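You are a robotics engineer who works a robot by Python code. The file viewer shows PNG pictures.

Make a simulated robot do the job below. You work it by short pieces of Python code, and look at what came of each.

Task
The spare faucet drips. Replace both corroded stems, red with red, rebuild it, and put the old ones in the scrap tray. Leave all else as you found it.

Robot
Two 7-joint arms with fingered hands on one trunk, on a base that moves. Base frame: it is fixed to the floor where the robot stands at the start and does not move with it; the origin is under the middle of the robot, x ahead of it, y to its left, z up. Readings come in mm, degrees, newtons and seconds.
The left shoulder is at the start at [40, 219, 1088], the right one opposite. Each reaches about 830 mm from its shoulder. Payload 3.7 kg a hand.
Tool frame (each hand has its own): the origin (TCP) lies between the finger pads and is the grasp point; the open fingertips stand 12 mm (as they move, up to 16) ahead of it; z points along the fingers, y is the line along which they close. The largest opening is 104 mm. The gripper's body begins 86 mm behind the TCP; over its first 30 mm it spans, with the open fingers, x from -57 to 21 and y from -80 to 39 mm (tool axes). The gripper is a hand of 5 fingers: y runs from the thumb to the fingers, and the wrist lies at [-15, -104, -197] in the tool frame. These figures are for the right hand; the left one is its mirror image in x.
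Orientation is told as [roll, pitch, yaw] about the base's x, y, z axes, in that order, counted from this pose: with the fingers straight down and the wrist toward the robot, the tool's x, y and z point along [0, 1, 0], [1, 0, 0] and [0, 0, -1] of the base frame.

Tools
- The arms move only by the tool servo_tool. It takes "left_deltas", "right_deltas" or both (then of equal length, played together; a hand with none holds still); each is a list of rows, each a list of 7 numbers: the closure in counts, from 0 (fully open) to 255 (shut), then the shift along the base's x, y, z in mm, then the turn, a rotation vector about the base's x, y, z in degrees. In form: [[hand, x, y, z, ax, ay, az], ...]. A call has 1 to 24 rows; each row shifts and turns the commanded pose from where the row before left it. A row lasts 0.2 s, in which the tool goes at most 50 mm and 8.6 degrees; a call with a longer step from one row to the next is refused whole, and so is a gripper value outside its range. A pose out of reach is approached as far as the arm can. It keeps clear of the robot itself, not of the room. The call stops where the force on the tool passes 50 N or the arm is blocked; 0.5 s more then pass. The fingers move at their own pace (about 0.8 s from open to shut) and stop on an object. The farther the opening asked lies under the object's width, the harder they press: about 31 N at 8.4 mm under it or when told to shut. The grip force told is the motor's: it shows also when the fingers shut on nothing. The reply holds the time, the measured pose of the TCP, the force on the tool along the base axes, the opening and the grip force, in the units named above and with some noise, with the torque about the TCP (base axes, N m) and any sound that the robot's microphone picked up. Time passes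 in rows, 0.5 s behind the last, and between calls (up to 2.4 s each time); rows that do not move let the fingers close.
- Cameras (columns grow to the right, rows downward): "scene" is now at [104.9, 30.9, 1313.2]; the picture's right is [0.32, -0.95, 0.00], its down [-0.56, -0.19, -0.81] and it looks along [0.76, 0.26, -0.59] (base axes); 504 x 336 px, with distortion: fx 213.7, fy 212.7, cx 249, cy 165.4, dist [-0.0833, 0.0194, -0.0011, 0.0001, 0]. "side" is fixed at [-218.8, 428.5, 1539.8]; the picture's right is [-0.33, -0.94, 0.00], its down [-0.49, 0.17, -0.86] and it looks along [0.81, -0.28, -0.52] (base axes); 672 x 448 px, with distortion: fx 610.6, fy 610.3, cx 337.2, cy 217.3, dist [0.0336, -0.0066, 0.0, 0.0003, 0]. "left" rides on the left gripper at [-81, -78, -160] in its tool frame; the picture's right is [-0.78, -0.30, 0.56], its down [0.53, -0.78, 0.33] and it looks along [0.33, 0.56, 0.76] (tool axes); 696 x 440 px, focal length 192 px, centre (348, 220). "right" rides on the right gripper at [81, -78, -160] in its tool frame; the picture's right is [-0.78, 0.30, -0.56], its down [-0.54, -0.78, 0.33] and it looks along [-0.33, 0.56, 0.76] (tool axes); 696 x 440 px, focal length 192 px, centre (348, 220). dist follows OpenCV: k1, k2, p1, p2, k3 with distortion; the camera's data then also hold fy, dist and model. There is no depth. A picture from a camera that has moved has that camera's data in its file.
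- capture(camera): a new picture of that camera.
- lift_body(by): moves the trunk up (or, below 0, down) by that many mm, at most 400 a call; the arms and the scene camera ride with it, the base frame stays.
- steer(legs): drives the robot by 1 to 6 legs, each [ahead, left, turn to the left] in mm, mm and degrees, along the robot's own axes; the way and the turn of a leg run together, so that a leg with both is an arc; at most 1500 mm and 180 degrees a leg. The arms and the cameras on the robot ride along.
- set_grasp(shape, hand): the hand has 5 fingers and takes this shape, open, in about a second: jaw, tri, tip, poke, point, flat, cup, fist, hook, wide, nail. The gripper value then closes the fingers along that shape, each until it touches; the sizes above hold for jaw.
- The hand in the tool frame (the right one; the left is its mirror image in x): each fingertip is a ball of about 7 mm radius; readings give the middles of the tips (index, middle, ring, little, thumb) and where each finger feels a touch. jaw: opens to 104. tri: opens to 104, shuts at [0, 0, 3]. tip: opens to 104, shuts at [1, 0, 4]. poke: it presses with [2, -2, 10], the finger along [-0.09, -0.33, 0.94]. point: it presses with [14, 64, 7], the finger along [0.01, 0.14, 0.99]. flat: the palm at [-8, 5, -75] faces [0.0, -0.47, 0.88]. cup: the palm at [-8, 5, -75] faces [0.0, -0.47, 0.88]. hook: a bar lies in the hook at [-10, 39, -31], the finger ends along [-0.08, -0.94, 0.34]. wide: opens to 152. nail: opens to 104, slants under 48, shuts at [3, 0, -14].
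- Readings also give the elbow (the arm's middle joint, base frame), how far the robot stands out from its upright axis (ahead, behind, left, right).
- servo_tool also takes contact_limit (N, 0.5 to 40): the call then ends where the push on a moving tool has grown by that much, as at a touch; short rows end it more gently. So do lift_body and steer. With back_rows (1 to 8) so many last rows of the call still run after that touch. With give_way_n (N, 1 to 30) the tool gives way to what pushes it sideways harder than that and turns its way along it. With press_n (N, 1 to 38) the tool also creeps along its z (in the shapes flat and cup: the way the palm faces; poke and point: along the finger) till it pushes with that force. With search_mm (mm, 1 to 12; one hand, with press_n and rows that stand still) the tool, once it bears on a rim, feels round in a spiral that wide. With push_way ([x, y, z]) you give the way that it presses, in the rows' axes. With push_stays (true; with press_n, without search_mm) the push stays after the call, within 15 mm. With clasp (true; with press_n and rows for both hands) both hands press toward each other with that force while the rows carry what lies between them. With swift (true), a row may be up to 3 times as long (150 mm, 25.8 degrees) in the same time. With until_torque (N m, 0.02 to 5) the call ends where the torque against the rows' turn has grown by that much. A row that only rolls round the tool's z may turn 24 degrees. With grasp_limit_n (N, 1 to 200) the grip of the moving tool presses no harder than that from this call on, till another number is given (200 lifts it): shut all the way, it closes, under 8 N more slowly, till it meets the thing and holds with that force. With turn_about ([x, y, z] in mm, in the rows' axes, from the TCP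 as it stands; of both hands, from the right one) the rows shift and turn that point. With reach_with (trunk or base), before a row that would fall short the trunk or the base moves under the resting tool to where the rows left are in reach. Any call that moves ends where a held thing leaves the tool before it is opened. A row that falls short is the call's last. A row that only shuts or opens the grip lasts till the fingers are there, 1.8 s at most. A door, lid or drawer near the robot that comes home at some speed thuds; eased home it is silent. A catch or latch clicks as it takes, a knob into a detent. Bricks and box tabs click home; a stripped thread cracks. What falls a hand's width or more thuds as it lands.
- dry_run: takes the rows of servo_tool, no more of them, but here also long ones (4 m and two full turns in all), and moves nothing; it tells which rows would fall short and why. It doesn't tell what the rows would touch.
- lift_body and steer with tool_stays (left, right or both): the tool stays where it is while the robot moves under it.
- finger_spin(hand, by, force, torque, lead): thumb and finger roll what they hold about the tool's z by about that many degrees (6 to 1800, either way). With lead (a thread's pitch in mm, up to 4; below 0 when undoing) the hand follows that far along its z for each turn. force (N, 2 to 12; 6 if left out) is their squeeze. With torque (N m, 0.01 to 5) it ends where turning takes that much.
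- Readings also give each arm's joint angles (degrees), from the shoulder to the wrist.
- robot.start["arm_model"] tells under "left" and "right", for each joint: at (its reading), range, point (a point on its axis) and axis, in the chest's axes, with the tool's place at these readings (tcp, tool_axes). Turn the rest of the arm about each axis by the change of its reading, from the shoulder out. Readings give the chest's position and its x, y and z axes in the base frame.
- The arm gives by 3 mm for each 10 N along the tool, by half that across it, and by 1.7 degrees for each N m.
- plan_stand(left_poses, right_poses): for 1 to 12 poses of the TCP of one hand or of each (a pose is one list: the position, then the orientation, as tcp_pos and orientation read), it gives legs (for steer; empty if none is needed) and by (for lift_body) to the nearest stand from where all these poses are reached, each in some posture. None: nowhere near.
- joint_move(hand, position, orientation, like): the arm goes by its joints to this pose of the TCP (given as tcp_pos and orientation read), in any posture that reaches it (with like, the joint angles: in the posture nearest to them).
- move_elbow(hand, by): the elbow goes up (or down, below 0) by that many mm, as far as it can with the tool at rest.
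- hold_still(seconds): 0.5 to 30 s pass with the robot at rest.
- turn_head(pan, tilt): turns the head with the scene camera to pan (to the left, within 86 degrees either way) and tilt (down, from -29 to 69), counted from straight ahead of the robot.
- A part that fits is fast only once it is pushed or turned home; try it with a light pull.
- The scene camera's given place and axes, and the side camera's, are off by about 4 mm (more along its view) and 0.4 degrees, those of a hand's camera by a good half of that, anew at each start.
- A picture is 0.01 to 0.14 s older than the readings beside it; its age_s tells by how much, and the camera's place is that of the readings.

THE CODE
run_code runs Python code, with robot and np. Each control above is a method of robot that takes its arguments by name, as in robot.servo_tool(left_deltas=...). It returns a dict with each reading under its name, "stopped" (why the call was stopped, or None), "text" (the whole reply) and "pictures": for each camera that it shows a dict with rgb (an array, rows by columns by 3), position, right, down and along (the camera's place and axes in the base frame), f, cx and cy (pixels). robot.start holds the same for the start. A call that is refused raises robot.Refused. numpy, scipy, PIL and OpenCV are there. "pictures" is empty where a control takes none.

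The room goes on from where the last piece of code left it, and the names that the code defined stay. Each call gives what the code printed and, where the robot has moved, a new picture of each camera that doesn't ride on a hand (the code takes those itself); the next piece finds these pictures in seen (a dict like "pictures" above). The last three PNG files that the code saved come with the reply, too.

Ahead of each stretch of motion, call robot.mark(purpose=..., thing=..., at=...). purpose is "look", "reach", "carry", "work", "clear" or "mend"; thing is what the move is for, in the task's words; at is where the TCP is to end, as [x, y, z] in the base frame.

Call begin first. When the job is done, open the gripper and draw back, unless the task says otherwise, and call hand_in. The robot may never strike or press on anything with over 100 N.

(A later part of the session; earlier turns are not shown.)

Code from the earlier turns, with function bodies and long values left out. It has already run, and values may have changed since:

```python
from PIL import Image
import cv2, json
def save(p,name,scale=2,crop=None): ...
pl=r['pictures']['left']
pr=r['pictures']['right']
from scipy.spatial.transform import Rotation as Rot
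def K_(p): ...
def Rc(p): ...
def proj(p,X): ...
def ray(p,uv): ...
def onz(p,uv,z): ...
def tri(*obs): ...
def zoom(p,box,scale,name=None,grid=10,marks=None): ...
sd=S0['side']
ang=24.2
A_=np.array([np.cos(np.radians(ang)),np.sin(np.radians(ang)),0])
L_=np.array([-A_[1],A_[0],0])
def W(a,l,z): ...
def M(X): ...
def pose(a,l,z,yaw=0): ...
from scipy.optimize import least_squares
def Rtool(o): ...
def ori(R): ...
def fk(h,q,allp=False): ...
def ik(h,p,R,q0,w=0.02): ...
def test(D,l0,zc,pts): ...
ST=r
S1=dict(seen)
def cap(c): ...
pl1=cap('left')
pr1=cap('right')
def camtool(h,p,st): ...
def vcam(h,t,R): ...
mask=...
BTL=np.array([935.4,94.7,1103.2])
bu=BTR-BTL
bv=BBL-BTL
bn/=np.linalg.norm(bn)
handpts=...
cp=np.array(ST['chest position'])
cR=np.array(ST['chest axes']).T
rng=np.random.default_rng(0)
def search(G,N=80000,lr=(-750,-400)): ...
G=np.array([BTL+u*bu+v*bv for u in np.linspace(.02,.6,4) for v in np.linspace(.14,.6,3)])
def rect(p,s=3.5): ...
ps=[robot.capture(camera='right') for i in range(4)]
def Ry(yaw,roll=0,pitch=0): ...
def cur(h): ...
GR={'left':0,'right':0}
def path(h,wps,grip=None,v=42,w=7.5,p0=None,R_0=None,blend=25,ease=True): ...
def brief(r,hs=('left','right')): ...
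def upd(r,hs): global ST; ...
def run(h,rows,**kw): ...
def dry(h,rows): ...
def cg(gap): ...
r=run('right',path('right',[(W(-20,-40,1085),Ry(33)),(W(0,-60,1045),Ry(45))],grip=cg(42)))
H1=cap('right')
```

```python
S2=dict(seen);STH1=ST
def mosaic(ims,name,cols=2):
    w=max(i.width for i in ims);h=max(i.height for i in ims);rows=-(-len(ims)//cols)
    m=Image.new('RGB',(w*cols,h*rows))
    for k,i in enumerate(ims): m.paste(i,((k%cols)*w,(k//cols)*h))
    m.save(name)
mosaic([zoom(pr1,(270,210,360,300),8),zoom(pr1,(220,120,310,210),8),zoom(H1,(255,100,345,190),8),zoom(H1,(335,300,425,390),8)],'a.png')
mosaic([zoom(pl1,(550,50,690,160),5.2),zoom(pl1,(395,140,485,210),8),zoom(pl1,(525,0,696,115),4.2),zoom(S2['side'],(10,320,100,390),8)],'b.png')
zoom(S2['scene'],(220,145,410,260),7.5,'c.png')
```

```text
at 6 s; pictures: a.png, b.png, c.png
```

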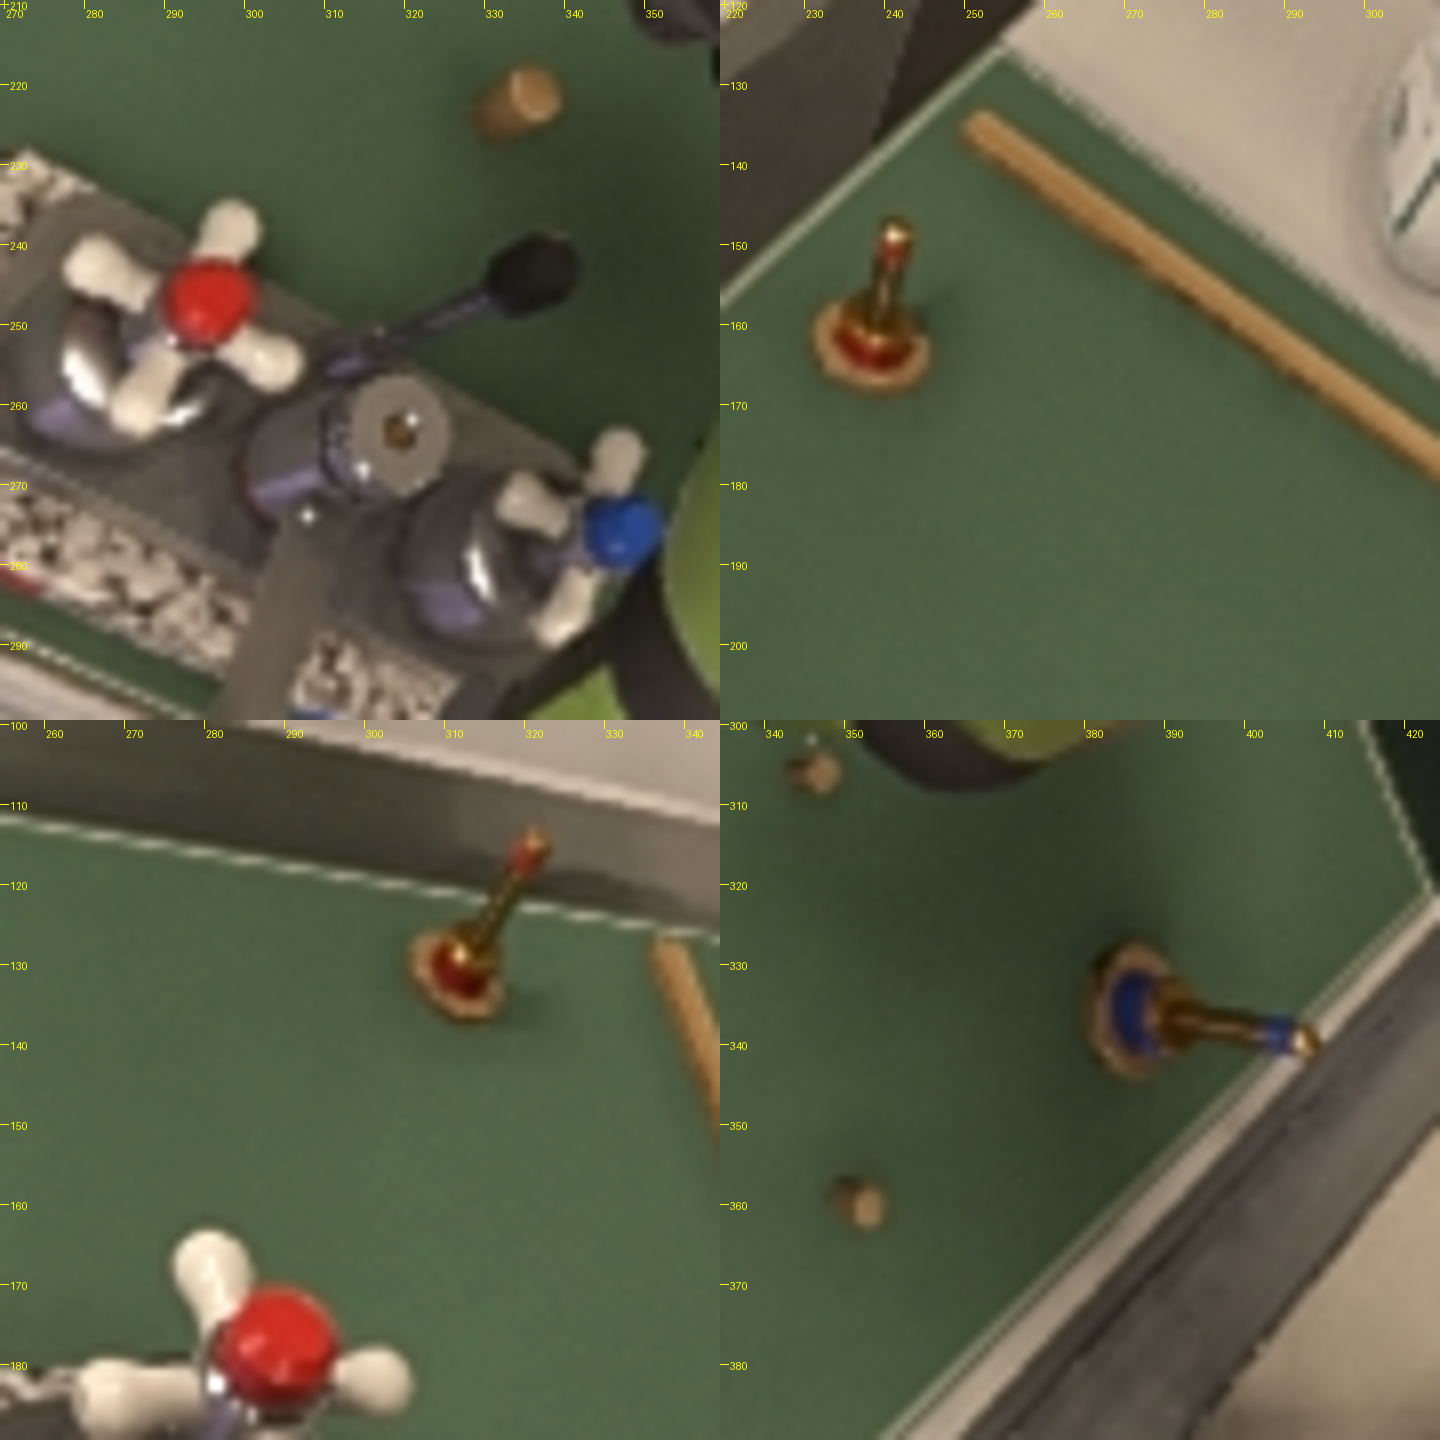

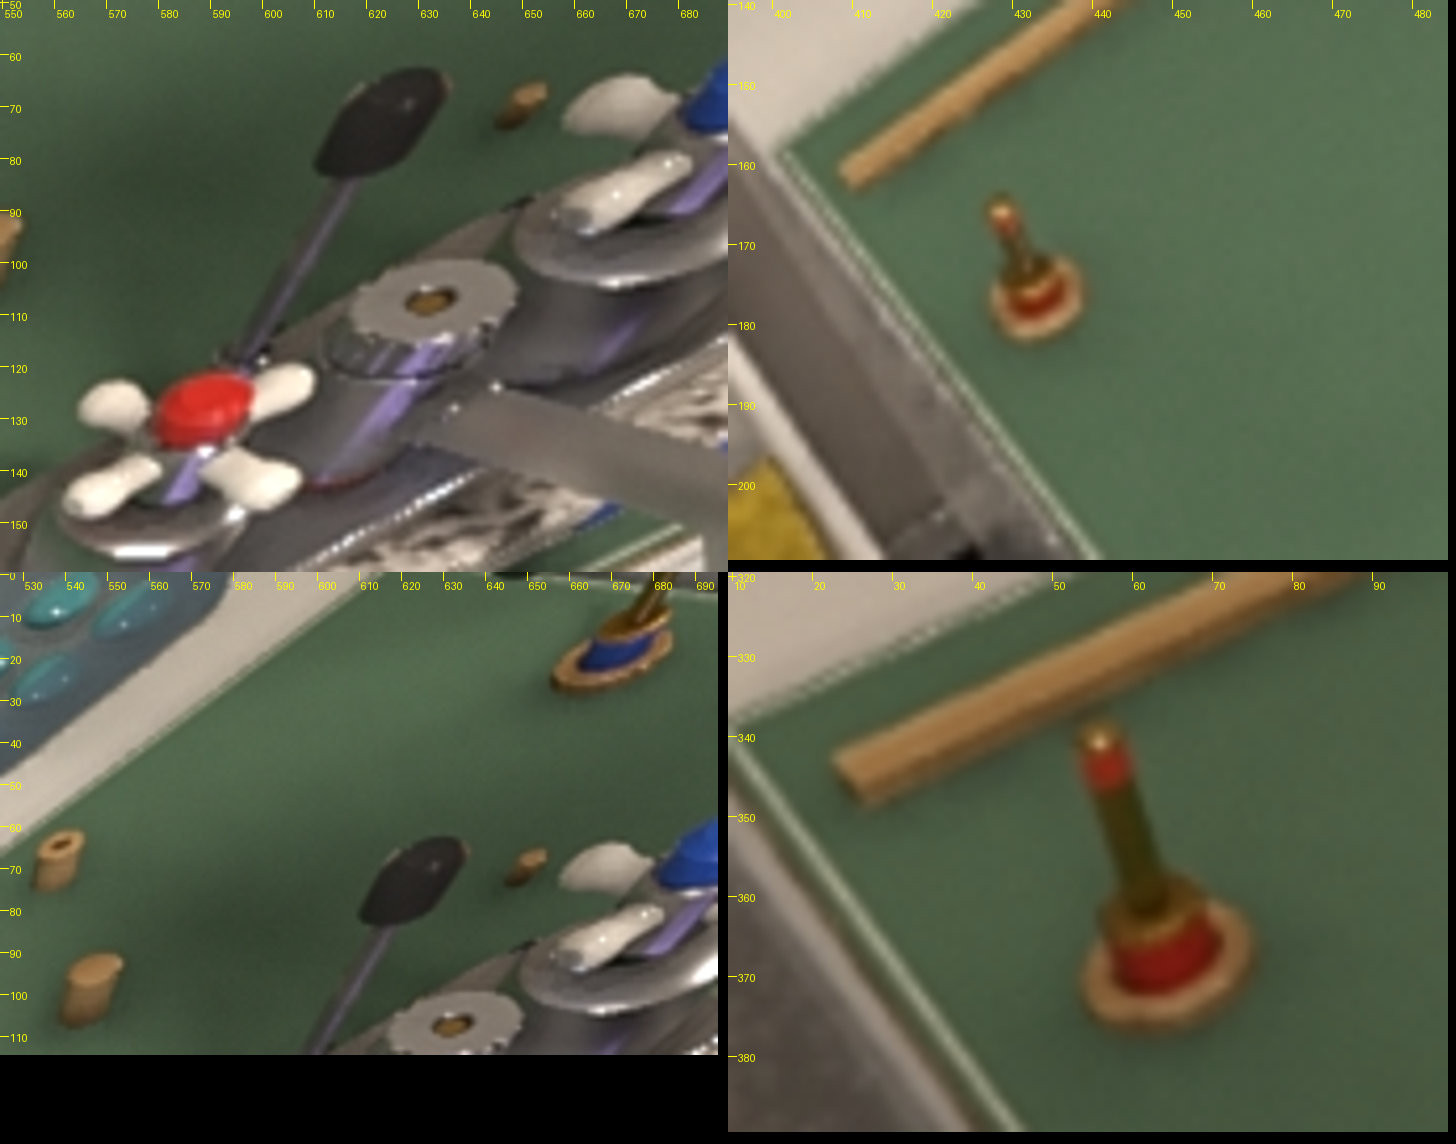

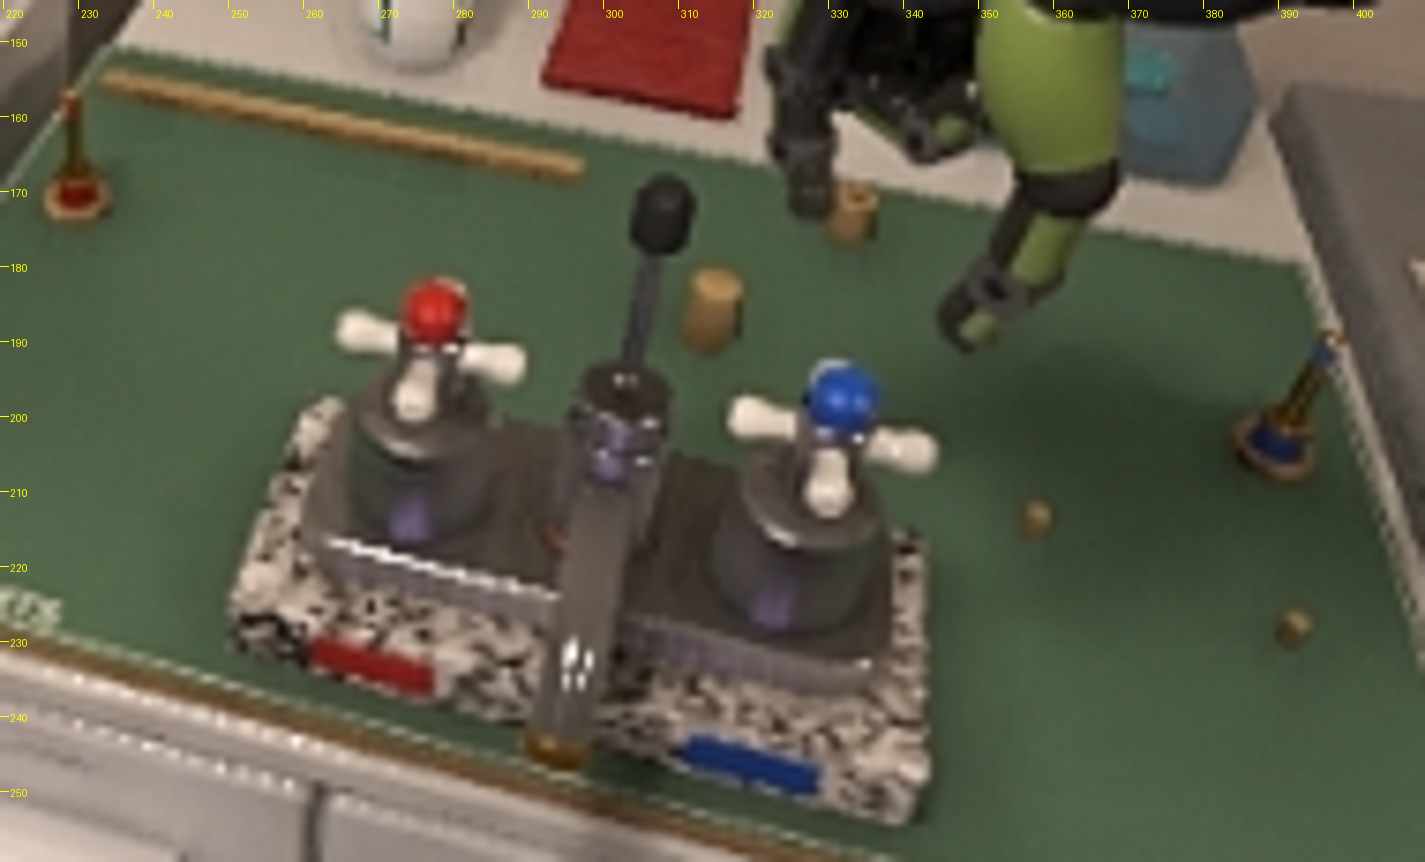

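```python
VIEWS={}
def addview(name,camn,p,obs): VIEWS[name]=(camn,p,obs)
addview('sd','side',sd,dict(rc=(223,297.5),bc=(287.3,264),knob=(241.3,256),nut=(257,287.5),bs=(311.6,217.6),ph=(217,248.5),pb=(219,277.5),s1=(341.5,261),s2=(299,274),rs=(55.8,340),bF=(278,265.3),bR=(299.5,265.3),bN=(297.7,278.3),bL=(276,277.5),rF=(214,297.7),rR=(237.3,298.3),rN=(233.7,313.7),rL=(209.7,313.2)))
addview('pr','right',pr,dict(rc=(131.5,137.5),bc=(232,165.5),knob=(191.8,124),nut=(188,157.7),bs=(317.2,153),ph=(254.7,113),pb=(224.5,127.5),s1=(305.6,189.5),s2=(275,172.7),bF=(233.3,159),bR=(246,173.8),bN=(229,180.3),bL=(215,165.2),rL=(109.5,137.3),rN=(129,157),rR=(157.5,150.3),rF=(140.7,132.3)))
addview('pl','left',pl,dict(rc=(420.5,214),bc=(457.3,166),knob=(421.3,178),nut=(440,193.3),bs=(448,103.3),ph=(392.5,153.5),pb=(403.3,176),s1=(481.8,125.7),s2=(452.5,150.5),rs=(341.7,248.7),bF=(447.7,166.3),bR=(465.5,160.3),bN=(470,173.7),bL=(450.7,179),rF=(413.2,211.3),rR=(429.3,207.8),rN=(432.2,222),rL=(415.5,225.3)))
addview('pr1','right',pr1,dict(rc=(295.7,247.2),bc=(347.2,275.8),knob=(336,243.8),nut=(319.3,263.3),pb=(336.4,221.2),rs=(241.6,148.3),rF=(298.4,238),rR=(303.7,254.7),rN=(287,260.3),rL=(281.2,243),bF=(346.8,266.2),bL=(334.8,271.8),bN=(339.8,287)))
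addview('H1','right',H1,dict(rc=(289.2,177.7),bc=(318,264.7),knob=(335,208.3),nut=(298.5,223.2),rs=(321.5,114.7),bs=(407.7,339.7),s2=(347.2,306),s1=(353,360.4),bL=(307.5,249),bF=(328.3,260.5),bR=(319,284.5),bN=(296.3,273.2),rL=(281,167.8),rF=(301.8,182),rN=(268.7,183.7)))
addview('pl1','left',pl1,dict(rc=(589,128.3),knob=(623,73),nut=(632.3,107.3),rs=(428.6,165.7),ph=(539,64.3),pb=(547,93.3),s2=(651.6,67.8)))
addview('sc2','scene',S2['scene'],dict(rc=(277.5,186),bc=(332,197.5),knob=(308,173),nut=(302.8,196),pb=(315.2,182),s2=(358,212.7),s1=(392.4,227.5),bs=(397.2,189.7),rs=(228.9,157),bL=(319.3,199.7),bR=(341.7,204.6),bN=(330,210.2),rL=(267,188.3),rR=(287,193),rN=(274.8,197.8)))
def adj(p,e):
    Q=Rc(p);u,s_,vt=np.linalg.svd(Q);Q=u@vt
    q=dict(p);q['position']=np.array(p['position'])+e[:3]@Q
    Q2=Rot.from_rotvec(np.radians(e[3:6])).as_matrix().T@Q
    q['right'],q['down'],q['along']=Q2;q['cx']=p['cx']-.5;q['cy']=p['cy']-.5
    return q
ERR={}
def bundle(extra=None,verbose=True):
    cams=['side','scene','left','right'];vs=list(VIEWS)
    names=sorted({k for v in VIEWS.values() for k in v[2] if sum(k in w[2] for w in VIEWS.values())>1})
    X0=np.array([tri(*[(v[1],v[2][k]) for v in VIEWS.values() if k in v[2]])[0] for k in names])
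    def unpack(x): return x[:24].reshape(4,6),x[24:24+6*len(vs)].reshape(-1,6),x[24+6*len(vs):].reshape(-1,3)
    def f(x,det=False):
        E,V,X=unpack(x);res=[];D={}
        for i,n in enumerate(vs):
            c,p,ob=VIEWS[n];ks=[k for k in ob if k in names]
            q=adj(p,E[cams.index(c)]+V[i]);d=proj(q,X[[names.index(k) for k in ks]])-np.array([ob[k] for k in ks])
            res.append(d.ravel()/0.3);D[n]=np.sqrt((d**2).mean()).round(2)
        for i,c in enumerate(cams):
            k=1 if i<2 else .55;res.append(E[i]/(k*np.array([2.5,2.5,4,.25,.25,.25])))
        res.append((V/np.array([.4,.4,.4,.07,.07,.07])).ravel())
        if extra: res.append(extra(dict(zip(cams,E)),dict(zip(names,X))))
        return D if det else np.concatenate(res)
    s=least_squares(f,np.r_[np.zeros(24+6*len(vs)),X0.ravel()],loss='soft_l1',f_scale=2)
    E,V,X=unpack(s.x);ERR.update(zip(cams,E))
    if verbose:
        print(f(s.x,True))
        for c,e in zip(cams,E): print(c,e.round(2))
        for n,e in zip(vs,V): print(' ',n,e.round(2))
        for n,x in zip(names,X): print(n,M(x))
    return dict(zip(names,X))
PT=bundle()
def C(p,c): return adj(p,ERR[c])
R=Rtool(STH1['right_orientation']);t=np.array(STH1['right_tcp_pos']);tips=t+np.array(STH1['right_fingertips'])@R.T
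print(proj(C(H1,'right'),tips).round(1))
print(camtool('right',H1,STH1))
```

```text
{'sd': np.float64(0.18), 'pr': np.float64(0.26), 'pl': np.float64(0.2), 'pr1': np.float64(0.23), 'H1': np.float64(0.18), 'pl1': np.float64(0.22), 'sc2': np.float64(0.14)}
side [ 1.73 -1.92  2.48 -0.05  0.04  0.13]
scene [ 1.22 -0.33  0.56 -0.2  -0.05 -0.08]
left [-0.45  0.5  -0.79 -0.03  0.    0.1 ]
right [-1.55  0.23 -0.53 -0.01  0.09  0.02]
  sd [ 0.04 -0.05  0.02 -0.    0.    0.01]
  pr [ 0.17 -0.1   0.18  0.02  0.07  0.03]
  pl [-0.1   0.23 -0.05 -0.03 -0.02  0.03]
  pr1 [-0.38  0.05 -0.17 -0.05 -0.06  0.02]
  H1 [ 0.06  0.06 -0.03  0.02  0.01 -0.05]
  pl1 [ 0.06 -0.18  0.02  0.02  0.02 -0.  ]
  sc2 [ 0.03 -0.01  0.01 -0.01 -0.   -0.01]
bF [ 21.2 -60.  971.8]
bL [ -2.7 -36.4 973. ]
bN [-25.7 -60.5 971.3]
bR [ -2.8 -83.9 972.4]
bc [ -2.4 -60.1 986.3]
bs [ 156.5 -249.5  921.4]
knob [ 3.1300e+01 -3.0000e-01  1.0138e+03]
nut [-2.500e+00  1.000e-01  9.724e+02]
pb [156.1 -29.8 890.4]
ph [246.3 -84.9 881.9]
rF [ 21.6  59.7 972.2]
rL [ -2.7  83.7 972.5]
rN [-26.1  59.6 972.2]
rR [ -2.4  35.9 971.8]
rc [ -3.   59.7 987.3]
rs [156.9 249.1 920.9]
s1 [  62.5 -239.8  870.3]
s2 [  86.7 -154.4  871.3]
[[350.  232.7]
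 [382.8 253.3]
 [403.9 263.1]
 [419.1 271.1]
 [333.1 282.9]]
(array([  79.17424169,  -77.66611002, -159.29552664]), array([[-0.77634828,  0.29488797, -0.55705166],
       [-0.53463199, -0.7762776 ,  0.33426914],
       [-0.33378313,  0.55734151,  0.7602922 ]]))
at 6 s; pictures: none, as the robot has not moved
```

```python
RC={'right':np.array([[-0.777,0.2963,-0.5554],[-0.5342,-0.7772,0.3325],[-0.3331,0.5551,0.7622]])}
u,s_,vt=np.linalg.svd(RC['right']);RC['right']=u@vt
RC['left']=RC['right']*np.array([-1,1,1]);RC['left'][0]*=-1
PC={'right':np.array([80.6,-78,-160.]),'left':np.array([-80.6,-78,-160.])}
def toolpose(h,p):
    Q=Rc(p);u,s_,vt=np.linalg.svd(Q);Q=u@vt
    R=Q.T@RC[h];return np.array(p['position'])-R@PC[h],R
LOG=[]
def cur(h): return toolpose(h,cap(h))
def where(h):
    t,R=cur(h);o=ori(R);d=R.T@(np.array(ST[h+'_tcp_pos'])-t);LOG.append((h,d))
    print('  cam-pose',h,M(t),o[:2].round(2),round(o[2]-ang,2),'reading-cam (tool)',d.round(1));return t,R
where('right');where('left')
BA=(-2.5,-60.1);RA=(-2.6,59.8)
robot.mark(purpose='reach',thing='blue handle',at=W(*BA,974).tolist())
r=run('right',path('right',[(W(*BA,1003),Ry(45))],grip=cg(36),v=25))
where('right')
H2=cap('right');zoom(H2,(270,190,400,320),9,'a.png',marks=[PT['bc'],PT['bL'],PT['bN']])
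```

```text
cam-pose right [-7.0000e-01 -5.9600e+01  1.0461e+03] [-0.06  0.14] 44.61 reading-cam (tool) [ 1.6 -0.8 -0.4]
  cam-pose left [ -83.1  402.5 1206.6] [0.05 0.09] -0.25 reading-cam (tool) [-0.7 -0.6 -0.9]
right M [  -1.6  -59.7 1002.3] ori [ 0.2 -0.4] yawrel 45.2 F [-0.3, -0.7, 0.7] T [-0.04, 0.01, -0.01] gap 33.7 gf 0.0 q [97.0, 36.0, -77.0, 108.0, -96.0, 71.0, -151.0]
  t 6.6 stopped None ["right joints allow a turn about the tool's z of: [350.0, -10.0]"]
  cam-pose right [  -4.2  -60.7 1005.2] [ 0.1 -0.3] 45.29 reading-cam (tool) [-1.1  2.5  2.9]
at 7 s; pictures: scene, side, a.png
```

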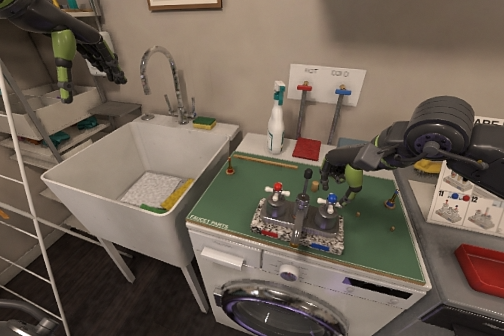

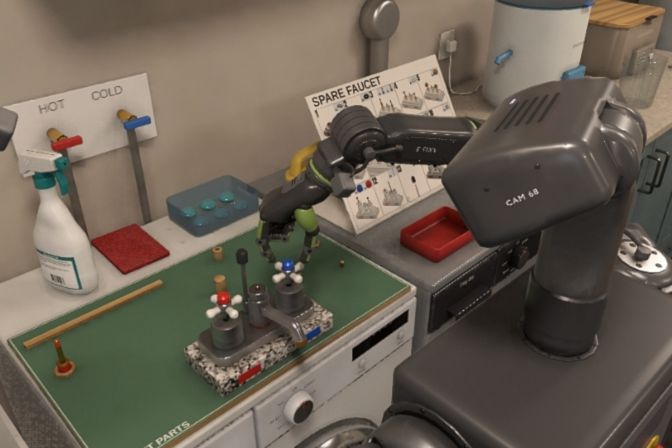

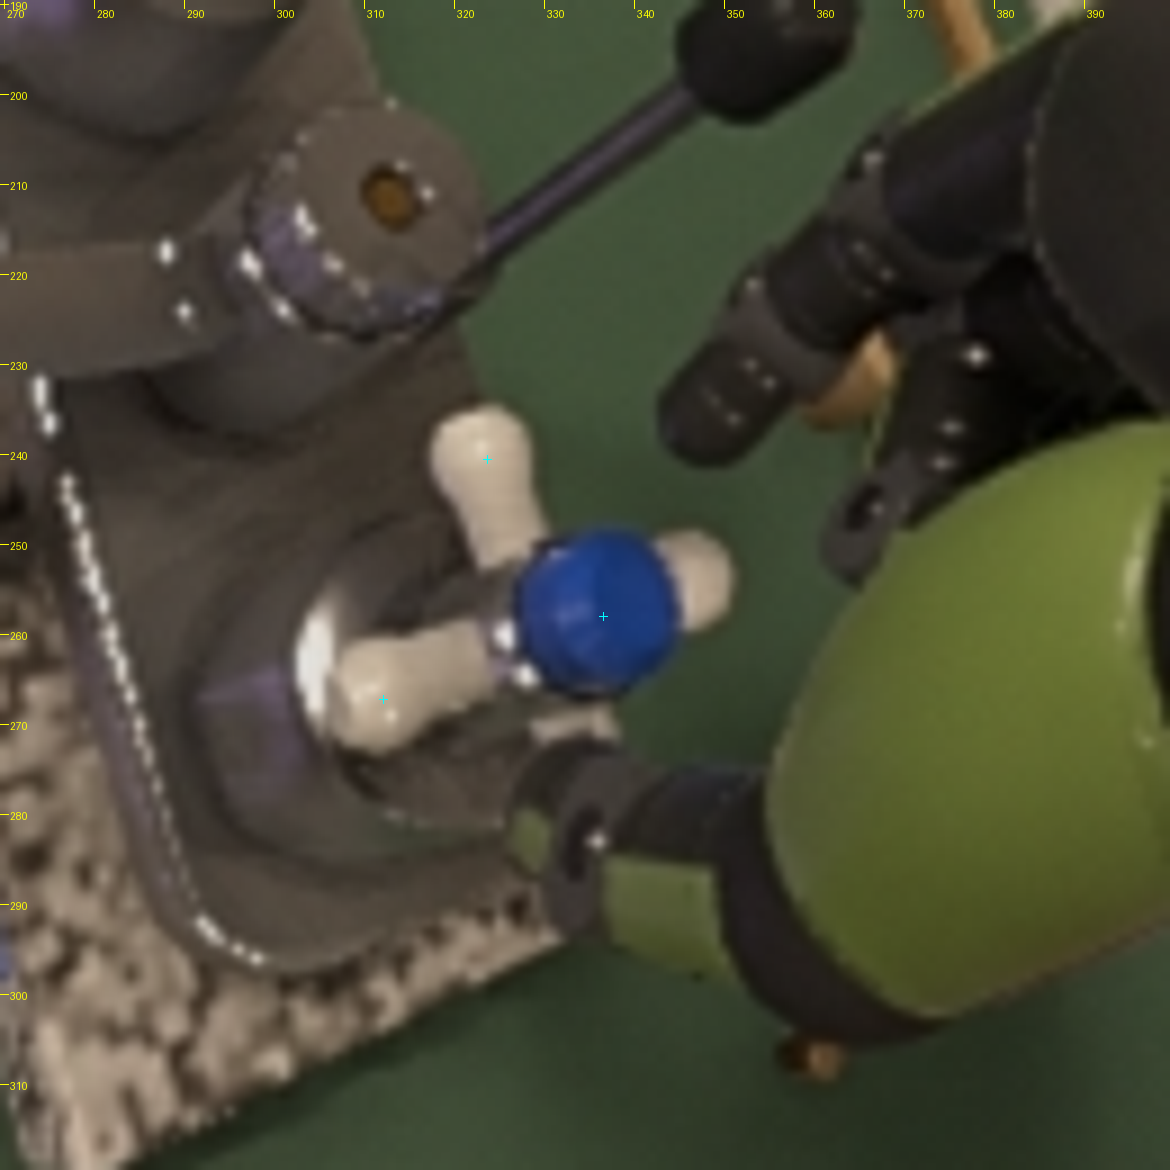

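```python
ob=dict(bc=(335.8,257.3),nut=(312.7,211.3),bL=(323,240),bN=(311,266.6),bF=(345.8,254))
for k,v in ob.items(): print(k,(proj(C(H2,'right'),PT[k])[0]-v).round(1),(proj(H2,PT[k])[0]-v).round(1))
print(ST['text'])
Image.fromarray(rect(seen['side'])).save('a.png')
```

```text
bc [ 1.4 -0.1] [0.7 0.7]
nut [ 1.7 -0.3] [1.2 0.4]
bL [ 1.3 -0.2] [0.7 0.6]
bN [ 1.8 -0.2] [1.1 0.7]
bF [ 0.6 -0.3] [0.1 0.5]
clock: 6.6
left_tcp_pos: [275.0, 631.2, 1207.4]
left_orientation: [-0.1, 0.1, 23.9]
left_force: [-0.1, -0.2, 1.2]
left_torque: [-0.02, 0.0, 0.01]
left_finger_gap: 103.5
left_grasp_force: 0.0
left_shape: jaw
left_fingertips: [[-5.5, 58.0, 3.1], [10.6, 58.9, 4.3], [28.2, 59.5, 0.3], [43.2, 57.9, -19.1], [-0.1, -58.9, 2.0]]
left_joint angles: [5.0, 117.2, 31.6, 91.6, 112.8, -86.2, 15.4]
left_elbow: [-65.4, 559.0, 1241.5]
right_tcp_pos: [539.2, 243.7, 1002.3]
right_orientation: [0.2, -0.4, 69.4]
right_force: [-0.3, -0.7, 0.7]
right_torque: [-0.04, 0.01, -0.01]
right_finger_gap: 33.7
right_grasp_force: 0.0
right_shape: tip
right_fingertips: [[-0.2, 24.9, 4.6], [-9.2, -4.2, -46.7], [-24.5, -7.0, -55.9], [-36.7, -8.3, -60.8], [0.3, -25.8, 3.3]]
right_joint angles: [97.1, 36.5, -77.0, 107.9, -96.4, 71.2, -151.2]
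right_elbow: [532.8, -144.4, 1124.9]
right joints allow a turn about the tool's z of: [350.0, -10.0]
trunk travel left (down, up): [-325.0, 146.0]
robot x, y, heading: [93.6, 85.2, 24.0]
stands out: [528.0, 387.0, 569.0, 458.0]
chest position: [95.0, 89.3, 1086.1]
chest axes: [[0.9136, 0.4066, -0.001], [-0.4066, 0.9136, -0.0012], [0.0004, 0.0016, 1.0]]
head pan, tilt: [18.6, 36.3]
at 7 s; pictures: a.png
```

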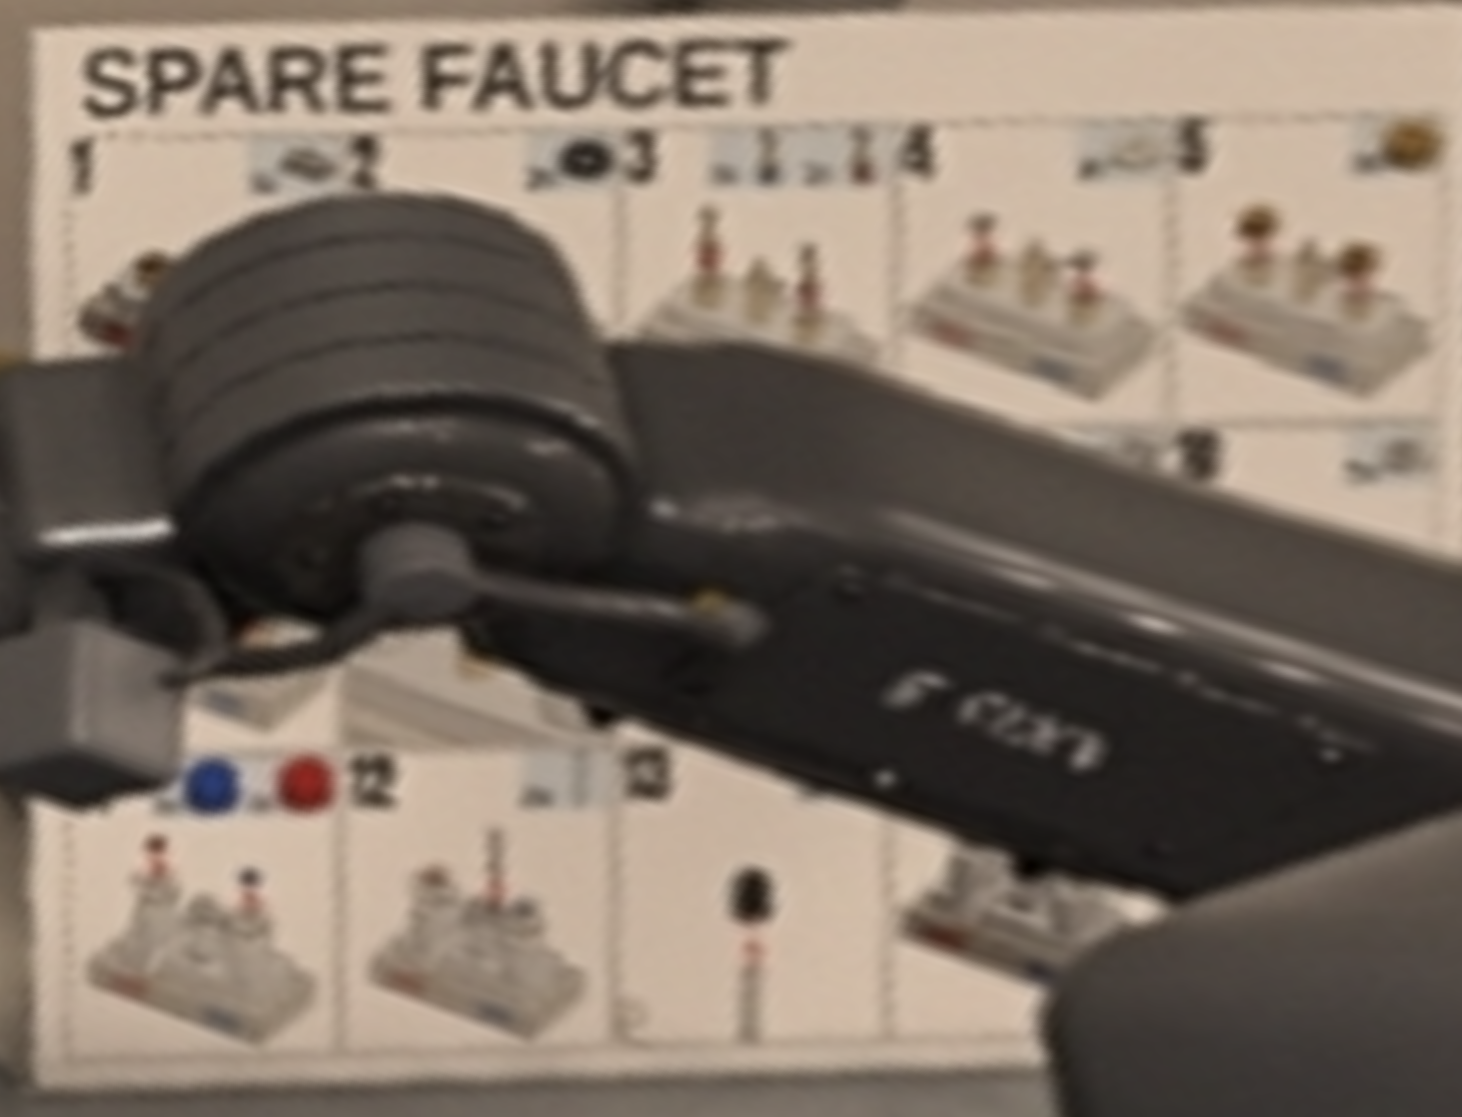

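```python
CMD={'right':[W(-2.7,-60.2,1003.3),Ry(45.1),0.3],'left':[W(-83.3,402,1207.4),Ry(-0.25),0.3]}
def cur(h): return CMD[h][0].copy(),CMD[h][1].copy()
def meas(h):
    t,R=toolpose(h,cap(h));t2=np.array(ST[h+'_tcp_pos']);R2=Rtool(ST[h+'_orientation'])
    return (t+t2)/2,Rot.from_matrix(np.array([R,R2])).mean().as_matrix()
def fuse(h,reset=False,q=0.08):
    t,R=meas(h);c=CMD[h];P=100 if reset else c[2]+q;K=P/(P+0.5)
    inn=t-c[0];rv=Rot.from_matrix(R@c[1].T).as_rotvec()
    c[0]=c[0]+K*inn;c[1]=Rot.from_rotvec(K*rv).as_matrix()@c[1];c[2]=(1-K)*P
    o=ori(c[1]);print('  est',M(c[0]),o[:2].round(2),round(o[2]-ang,2),'innov',np.round([inn@A_,inn@L_,inn[2]],1),np.degrees(rv).round(1))
def run(h,rows,free=True,**kw):
    for i in range(0,len(rows),24):
        ch=rows[i:i+24]
        r=robot.servo_tool(**{h+'_deltas':ch},**kw);upd(r,[h]);GR[h]=ch[-1][0]
        for w in ch:
            CMD[h][0]=CMD[h][0]+np.array(w[1:4]);CMD[h][1]=Rot.from_rotvec(np.radians(w[4:7])).as_matrix()@CMD[h][1]
        if r['stopped']: break
    if r['stopped'] or 'press_n' in kw or 'give_way_n' in kw: fuse(h,True)
    elif free: fuse(h)
    else:
        t,R=meas(h);print('  cmd',M(CMD[h][0]),'meas',M(t))
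    return r
def grip(h,g,n=1,**kw): return run(h,[[float(g),0,0,0,0,0,0]]*n,free=False,**kw)
r=run('right',path('right',[(W(*BA,974),Ry(45))],v=12))
r=grip('right',255)
print(r['right_fingertips'])
H3=cap('right');zoom(H3,(270,190,400,320),9,'a.png')
zoom(cap('side'),(220,200,350,330),9,'b.png')
```

```text
right M [ -3.4 -60.4 972.9] ori [ 0.2 -0.4] yawrel 45.2 F [0.3, 0.8, -0.5] T [0.0, 0.01, -0.02] gap 34.7 gf 0.1 q [94.0, 37.0, -79.0, 110.0, -100.0, 69.0, -150.0]
  t 7.8 stopped None ["right joints allow a turn about the tool's z of: [350.0, -10.0]"]
  est [ -2.8 -60.  973.6] [ 0.06 -0.16] 45.09 innov [-0.6  0.2 -1. ] [0.4 0.  0.2]
right M [ -3.9 -58.9 972.3] ori [ 0.2 -0.4] yawrel 45.3 F [-3.1, 1.3, 0.4] T [0.04, 0.0, -0.05] gap 14.2 gf 31.2 q [94.0, 37.0, -79.0, 110.0, -100.0, 68.0, -150.0]
  t 9.3 stopped None ['left_mean force: [0.17, 0.01, 0.01]', 'right_mean force: [-0.44, 0.17, -0.04]', 'right_touch: [[-0.1, 10.4, 3.7], -, -, -, [-0.7, -11.1, 1.5]]', "right joints allow a turn about the tool's z of: [350.0, -10.0]"]
  cmd [ -2.8 -60.  973.6] meas [ -3.4 -58.8 972.2]
[[2.1, 13.2, 4.1], [-9.1, -3.4, -53.0], [-24.5, -7.1, -59.9], [-36.5, -6.9, -66.7], [-0.7, -16.2, 1.9]]
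at 9 s; pictures: scene, side, a.png, b.png
```

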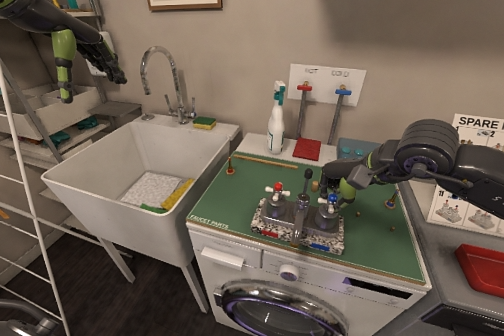

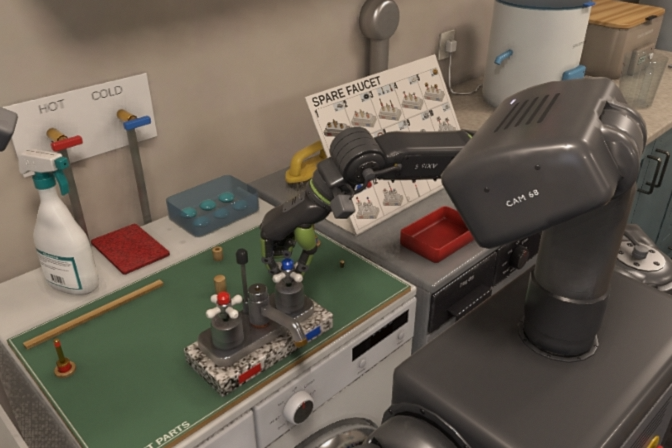

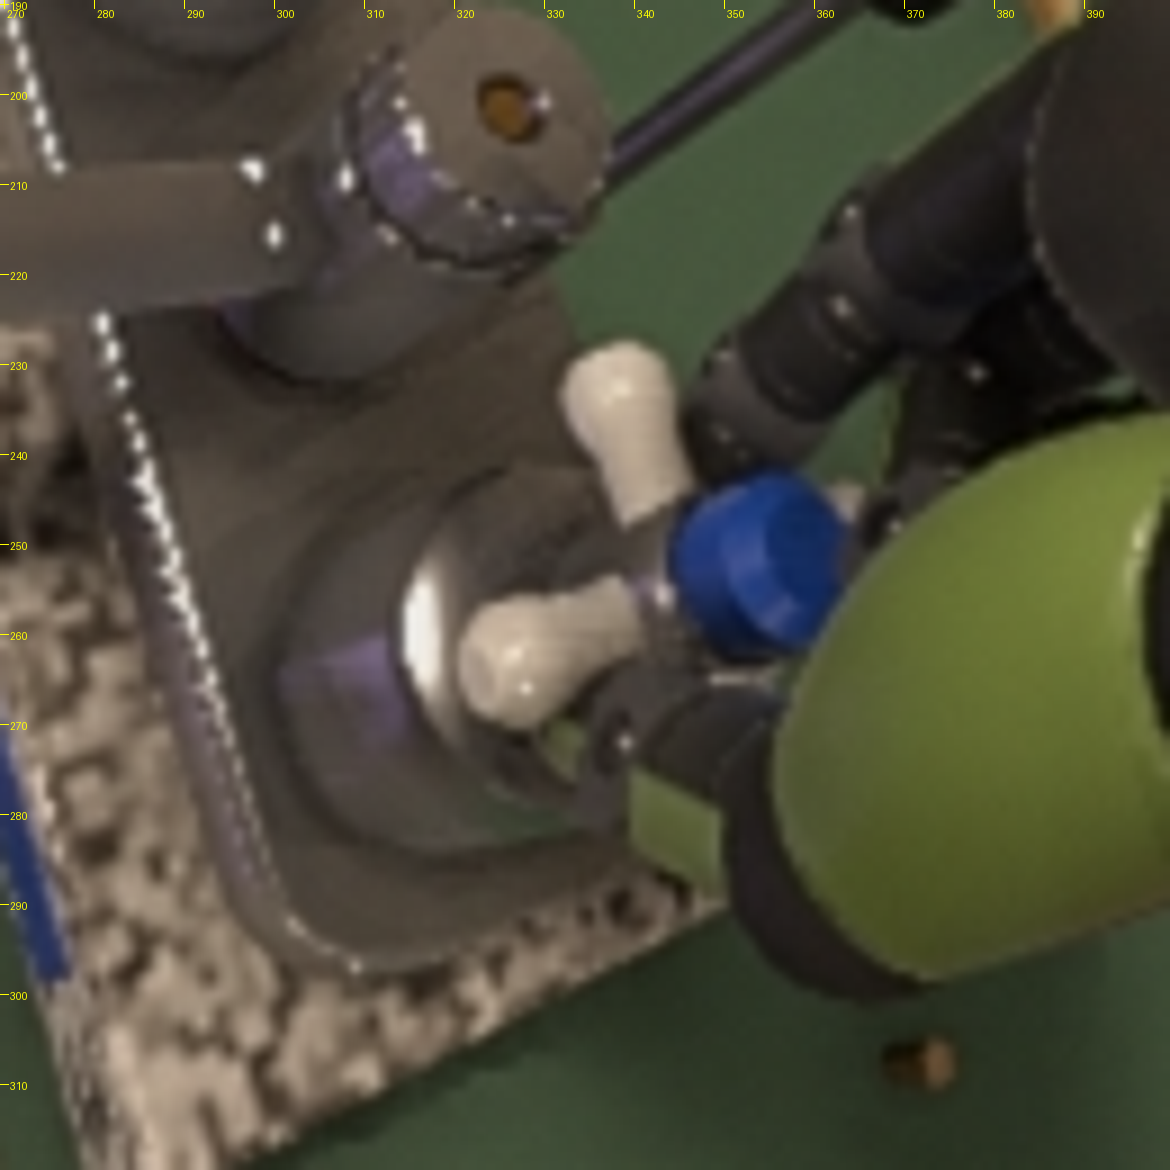

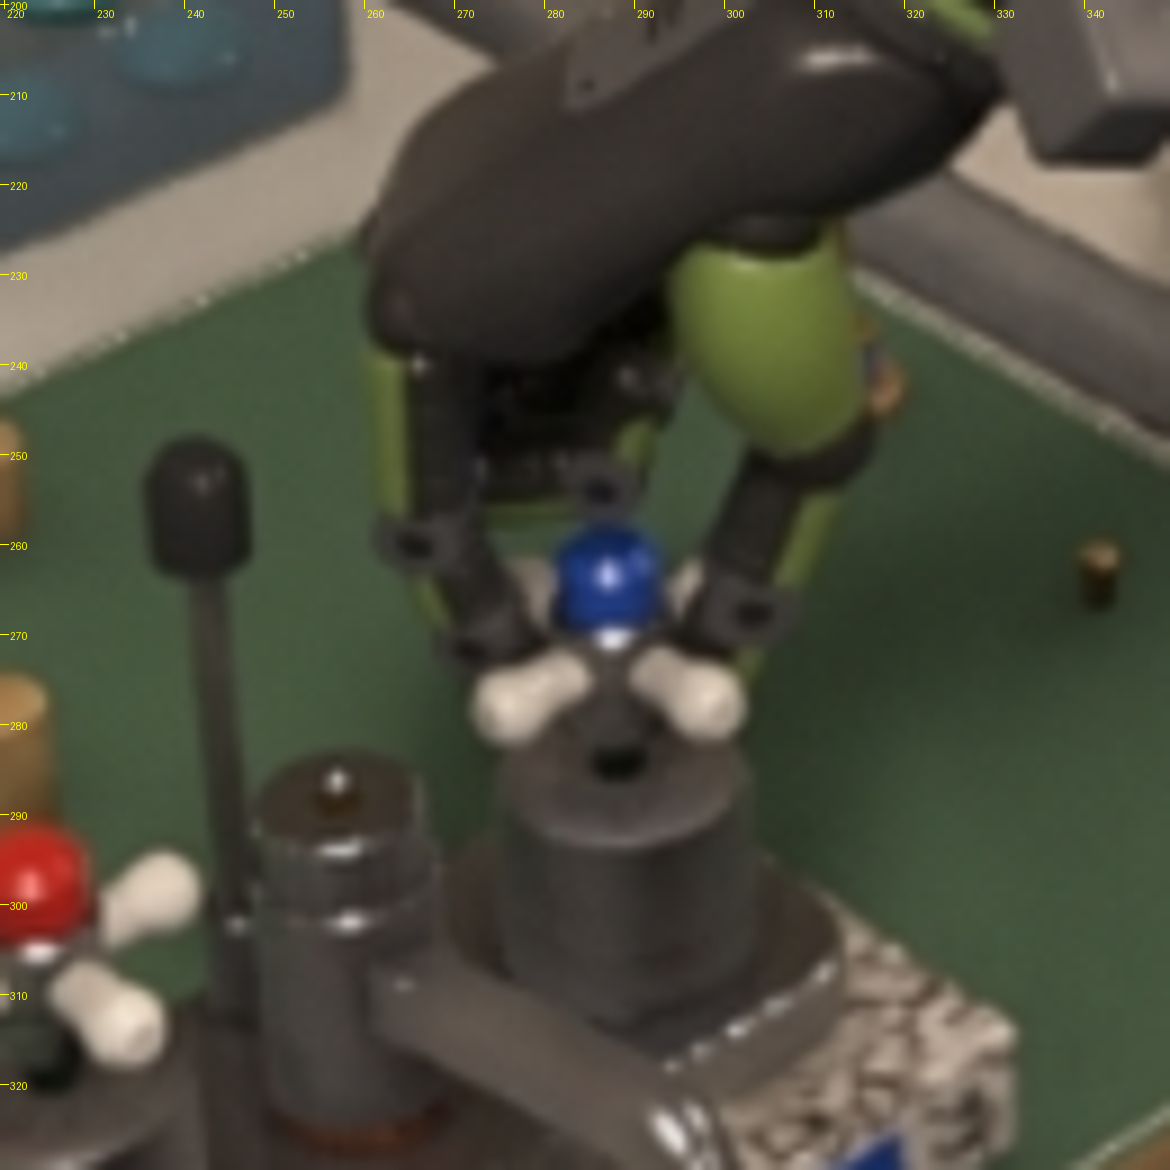

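```python
robot.mark(purpose='work',thing='blue handle',at=W(*BA,1000).tolist())
r=run('right',[[255,0,0,2,0,0,0]]*6+[[255,0,0,4,0,0,0]]*4,free=False,contact_limit=14)
H4=cap('right');zoom(H4,(270,190,400,320),9,'a.png')
zoom(cap('side'),(180,200,350,400),6,'b.png')
```

```text
right M [  -1.3  -60.4 1001. ] ori [ 0.2 -0.4] yawrel 45.2 F [-0.2, -0.1, 0.2] T [0.0, 0.04, -0.02] gap 15.9 gf 14.3 q [98.0, 37.0, -78.0, 108.0, -96.0, 70.0, -151.0]
  t 11.8 stopped None ['right_touch: [[0.0, 10.0, 3.0], -, -, -, [-1.2, -12.2, 2.1]]', "right joints allow a turn about the tool's z of: [350.0, -10.0]"]
  cmd [  -2.8  -60.  1001.6] meas [  -1.8  -60.2 1001.6]
at 12 s; pictures: scene, side, a.png, b.png
```

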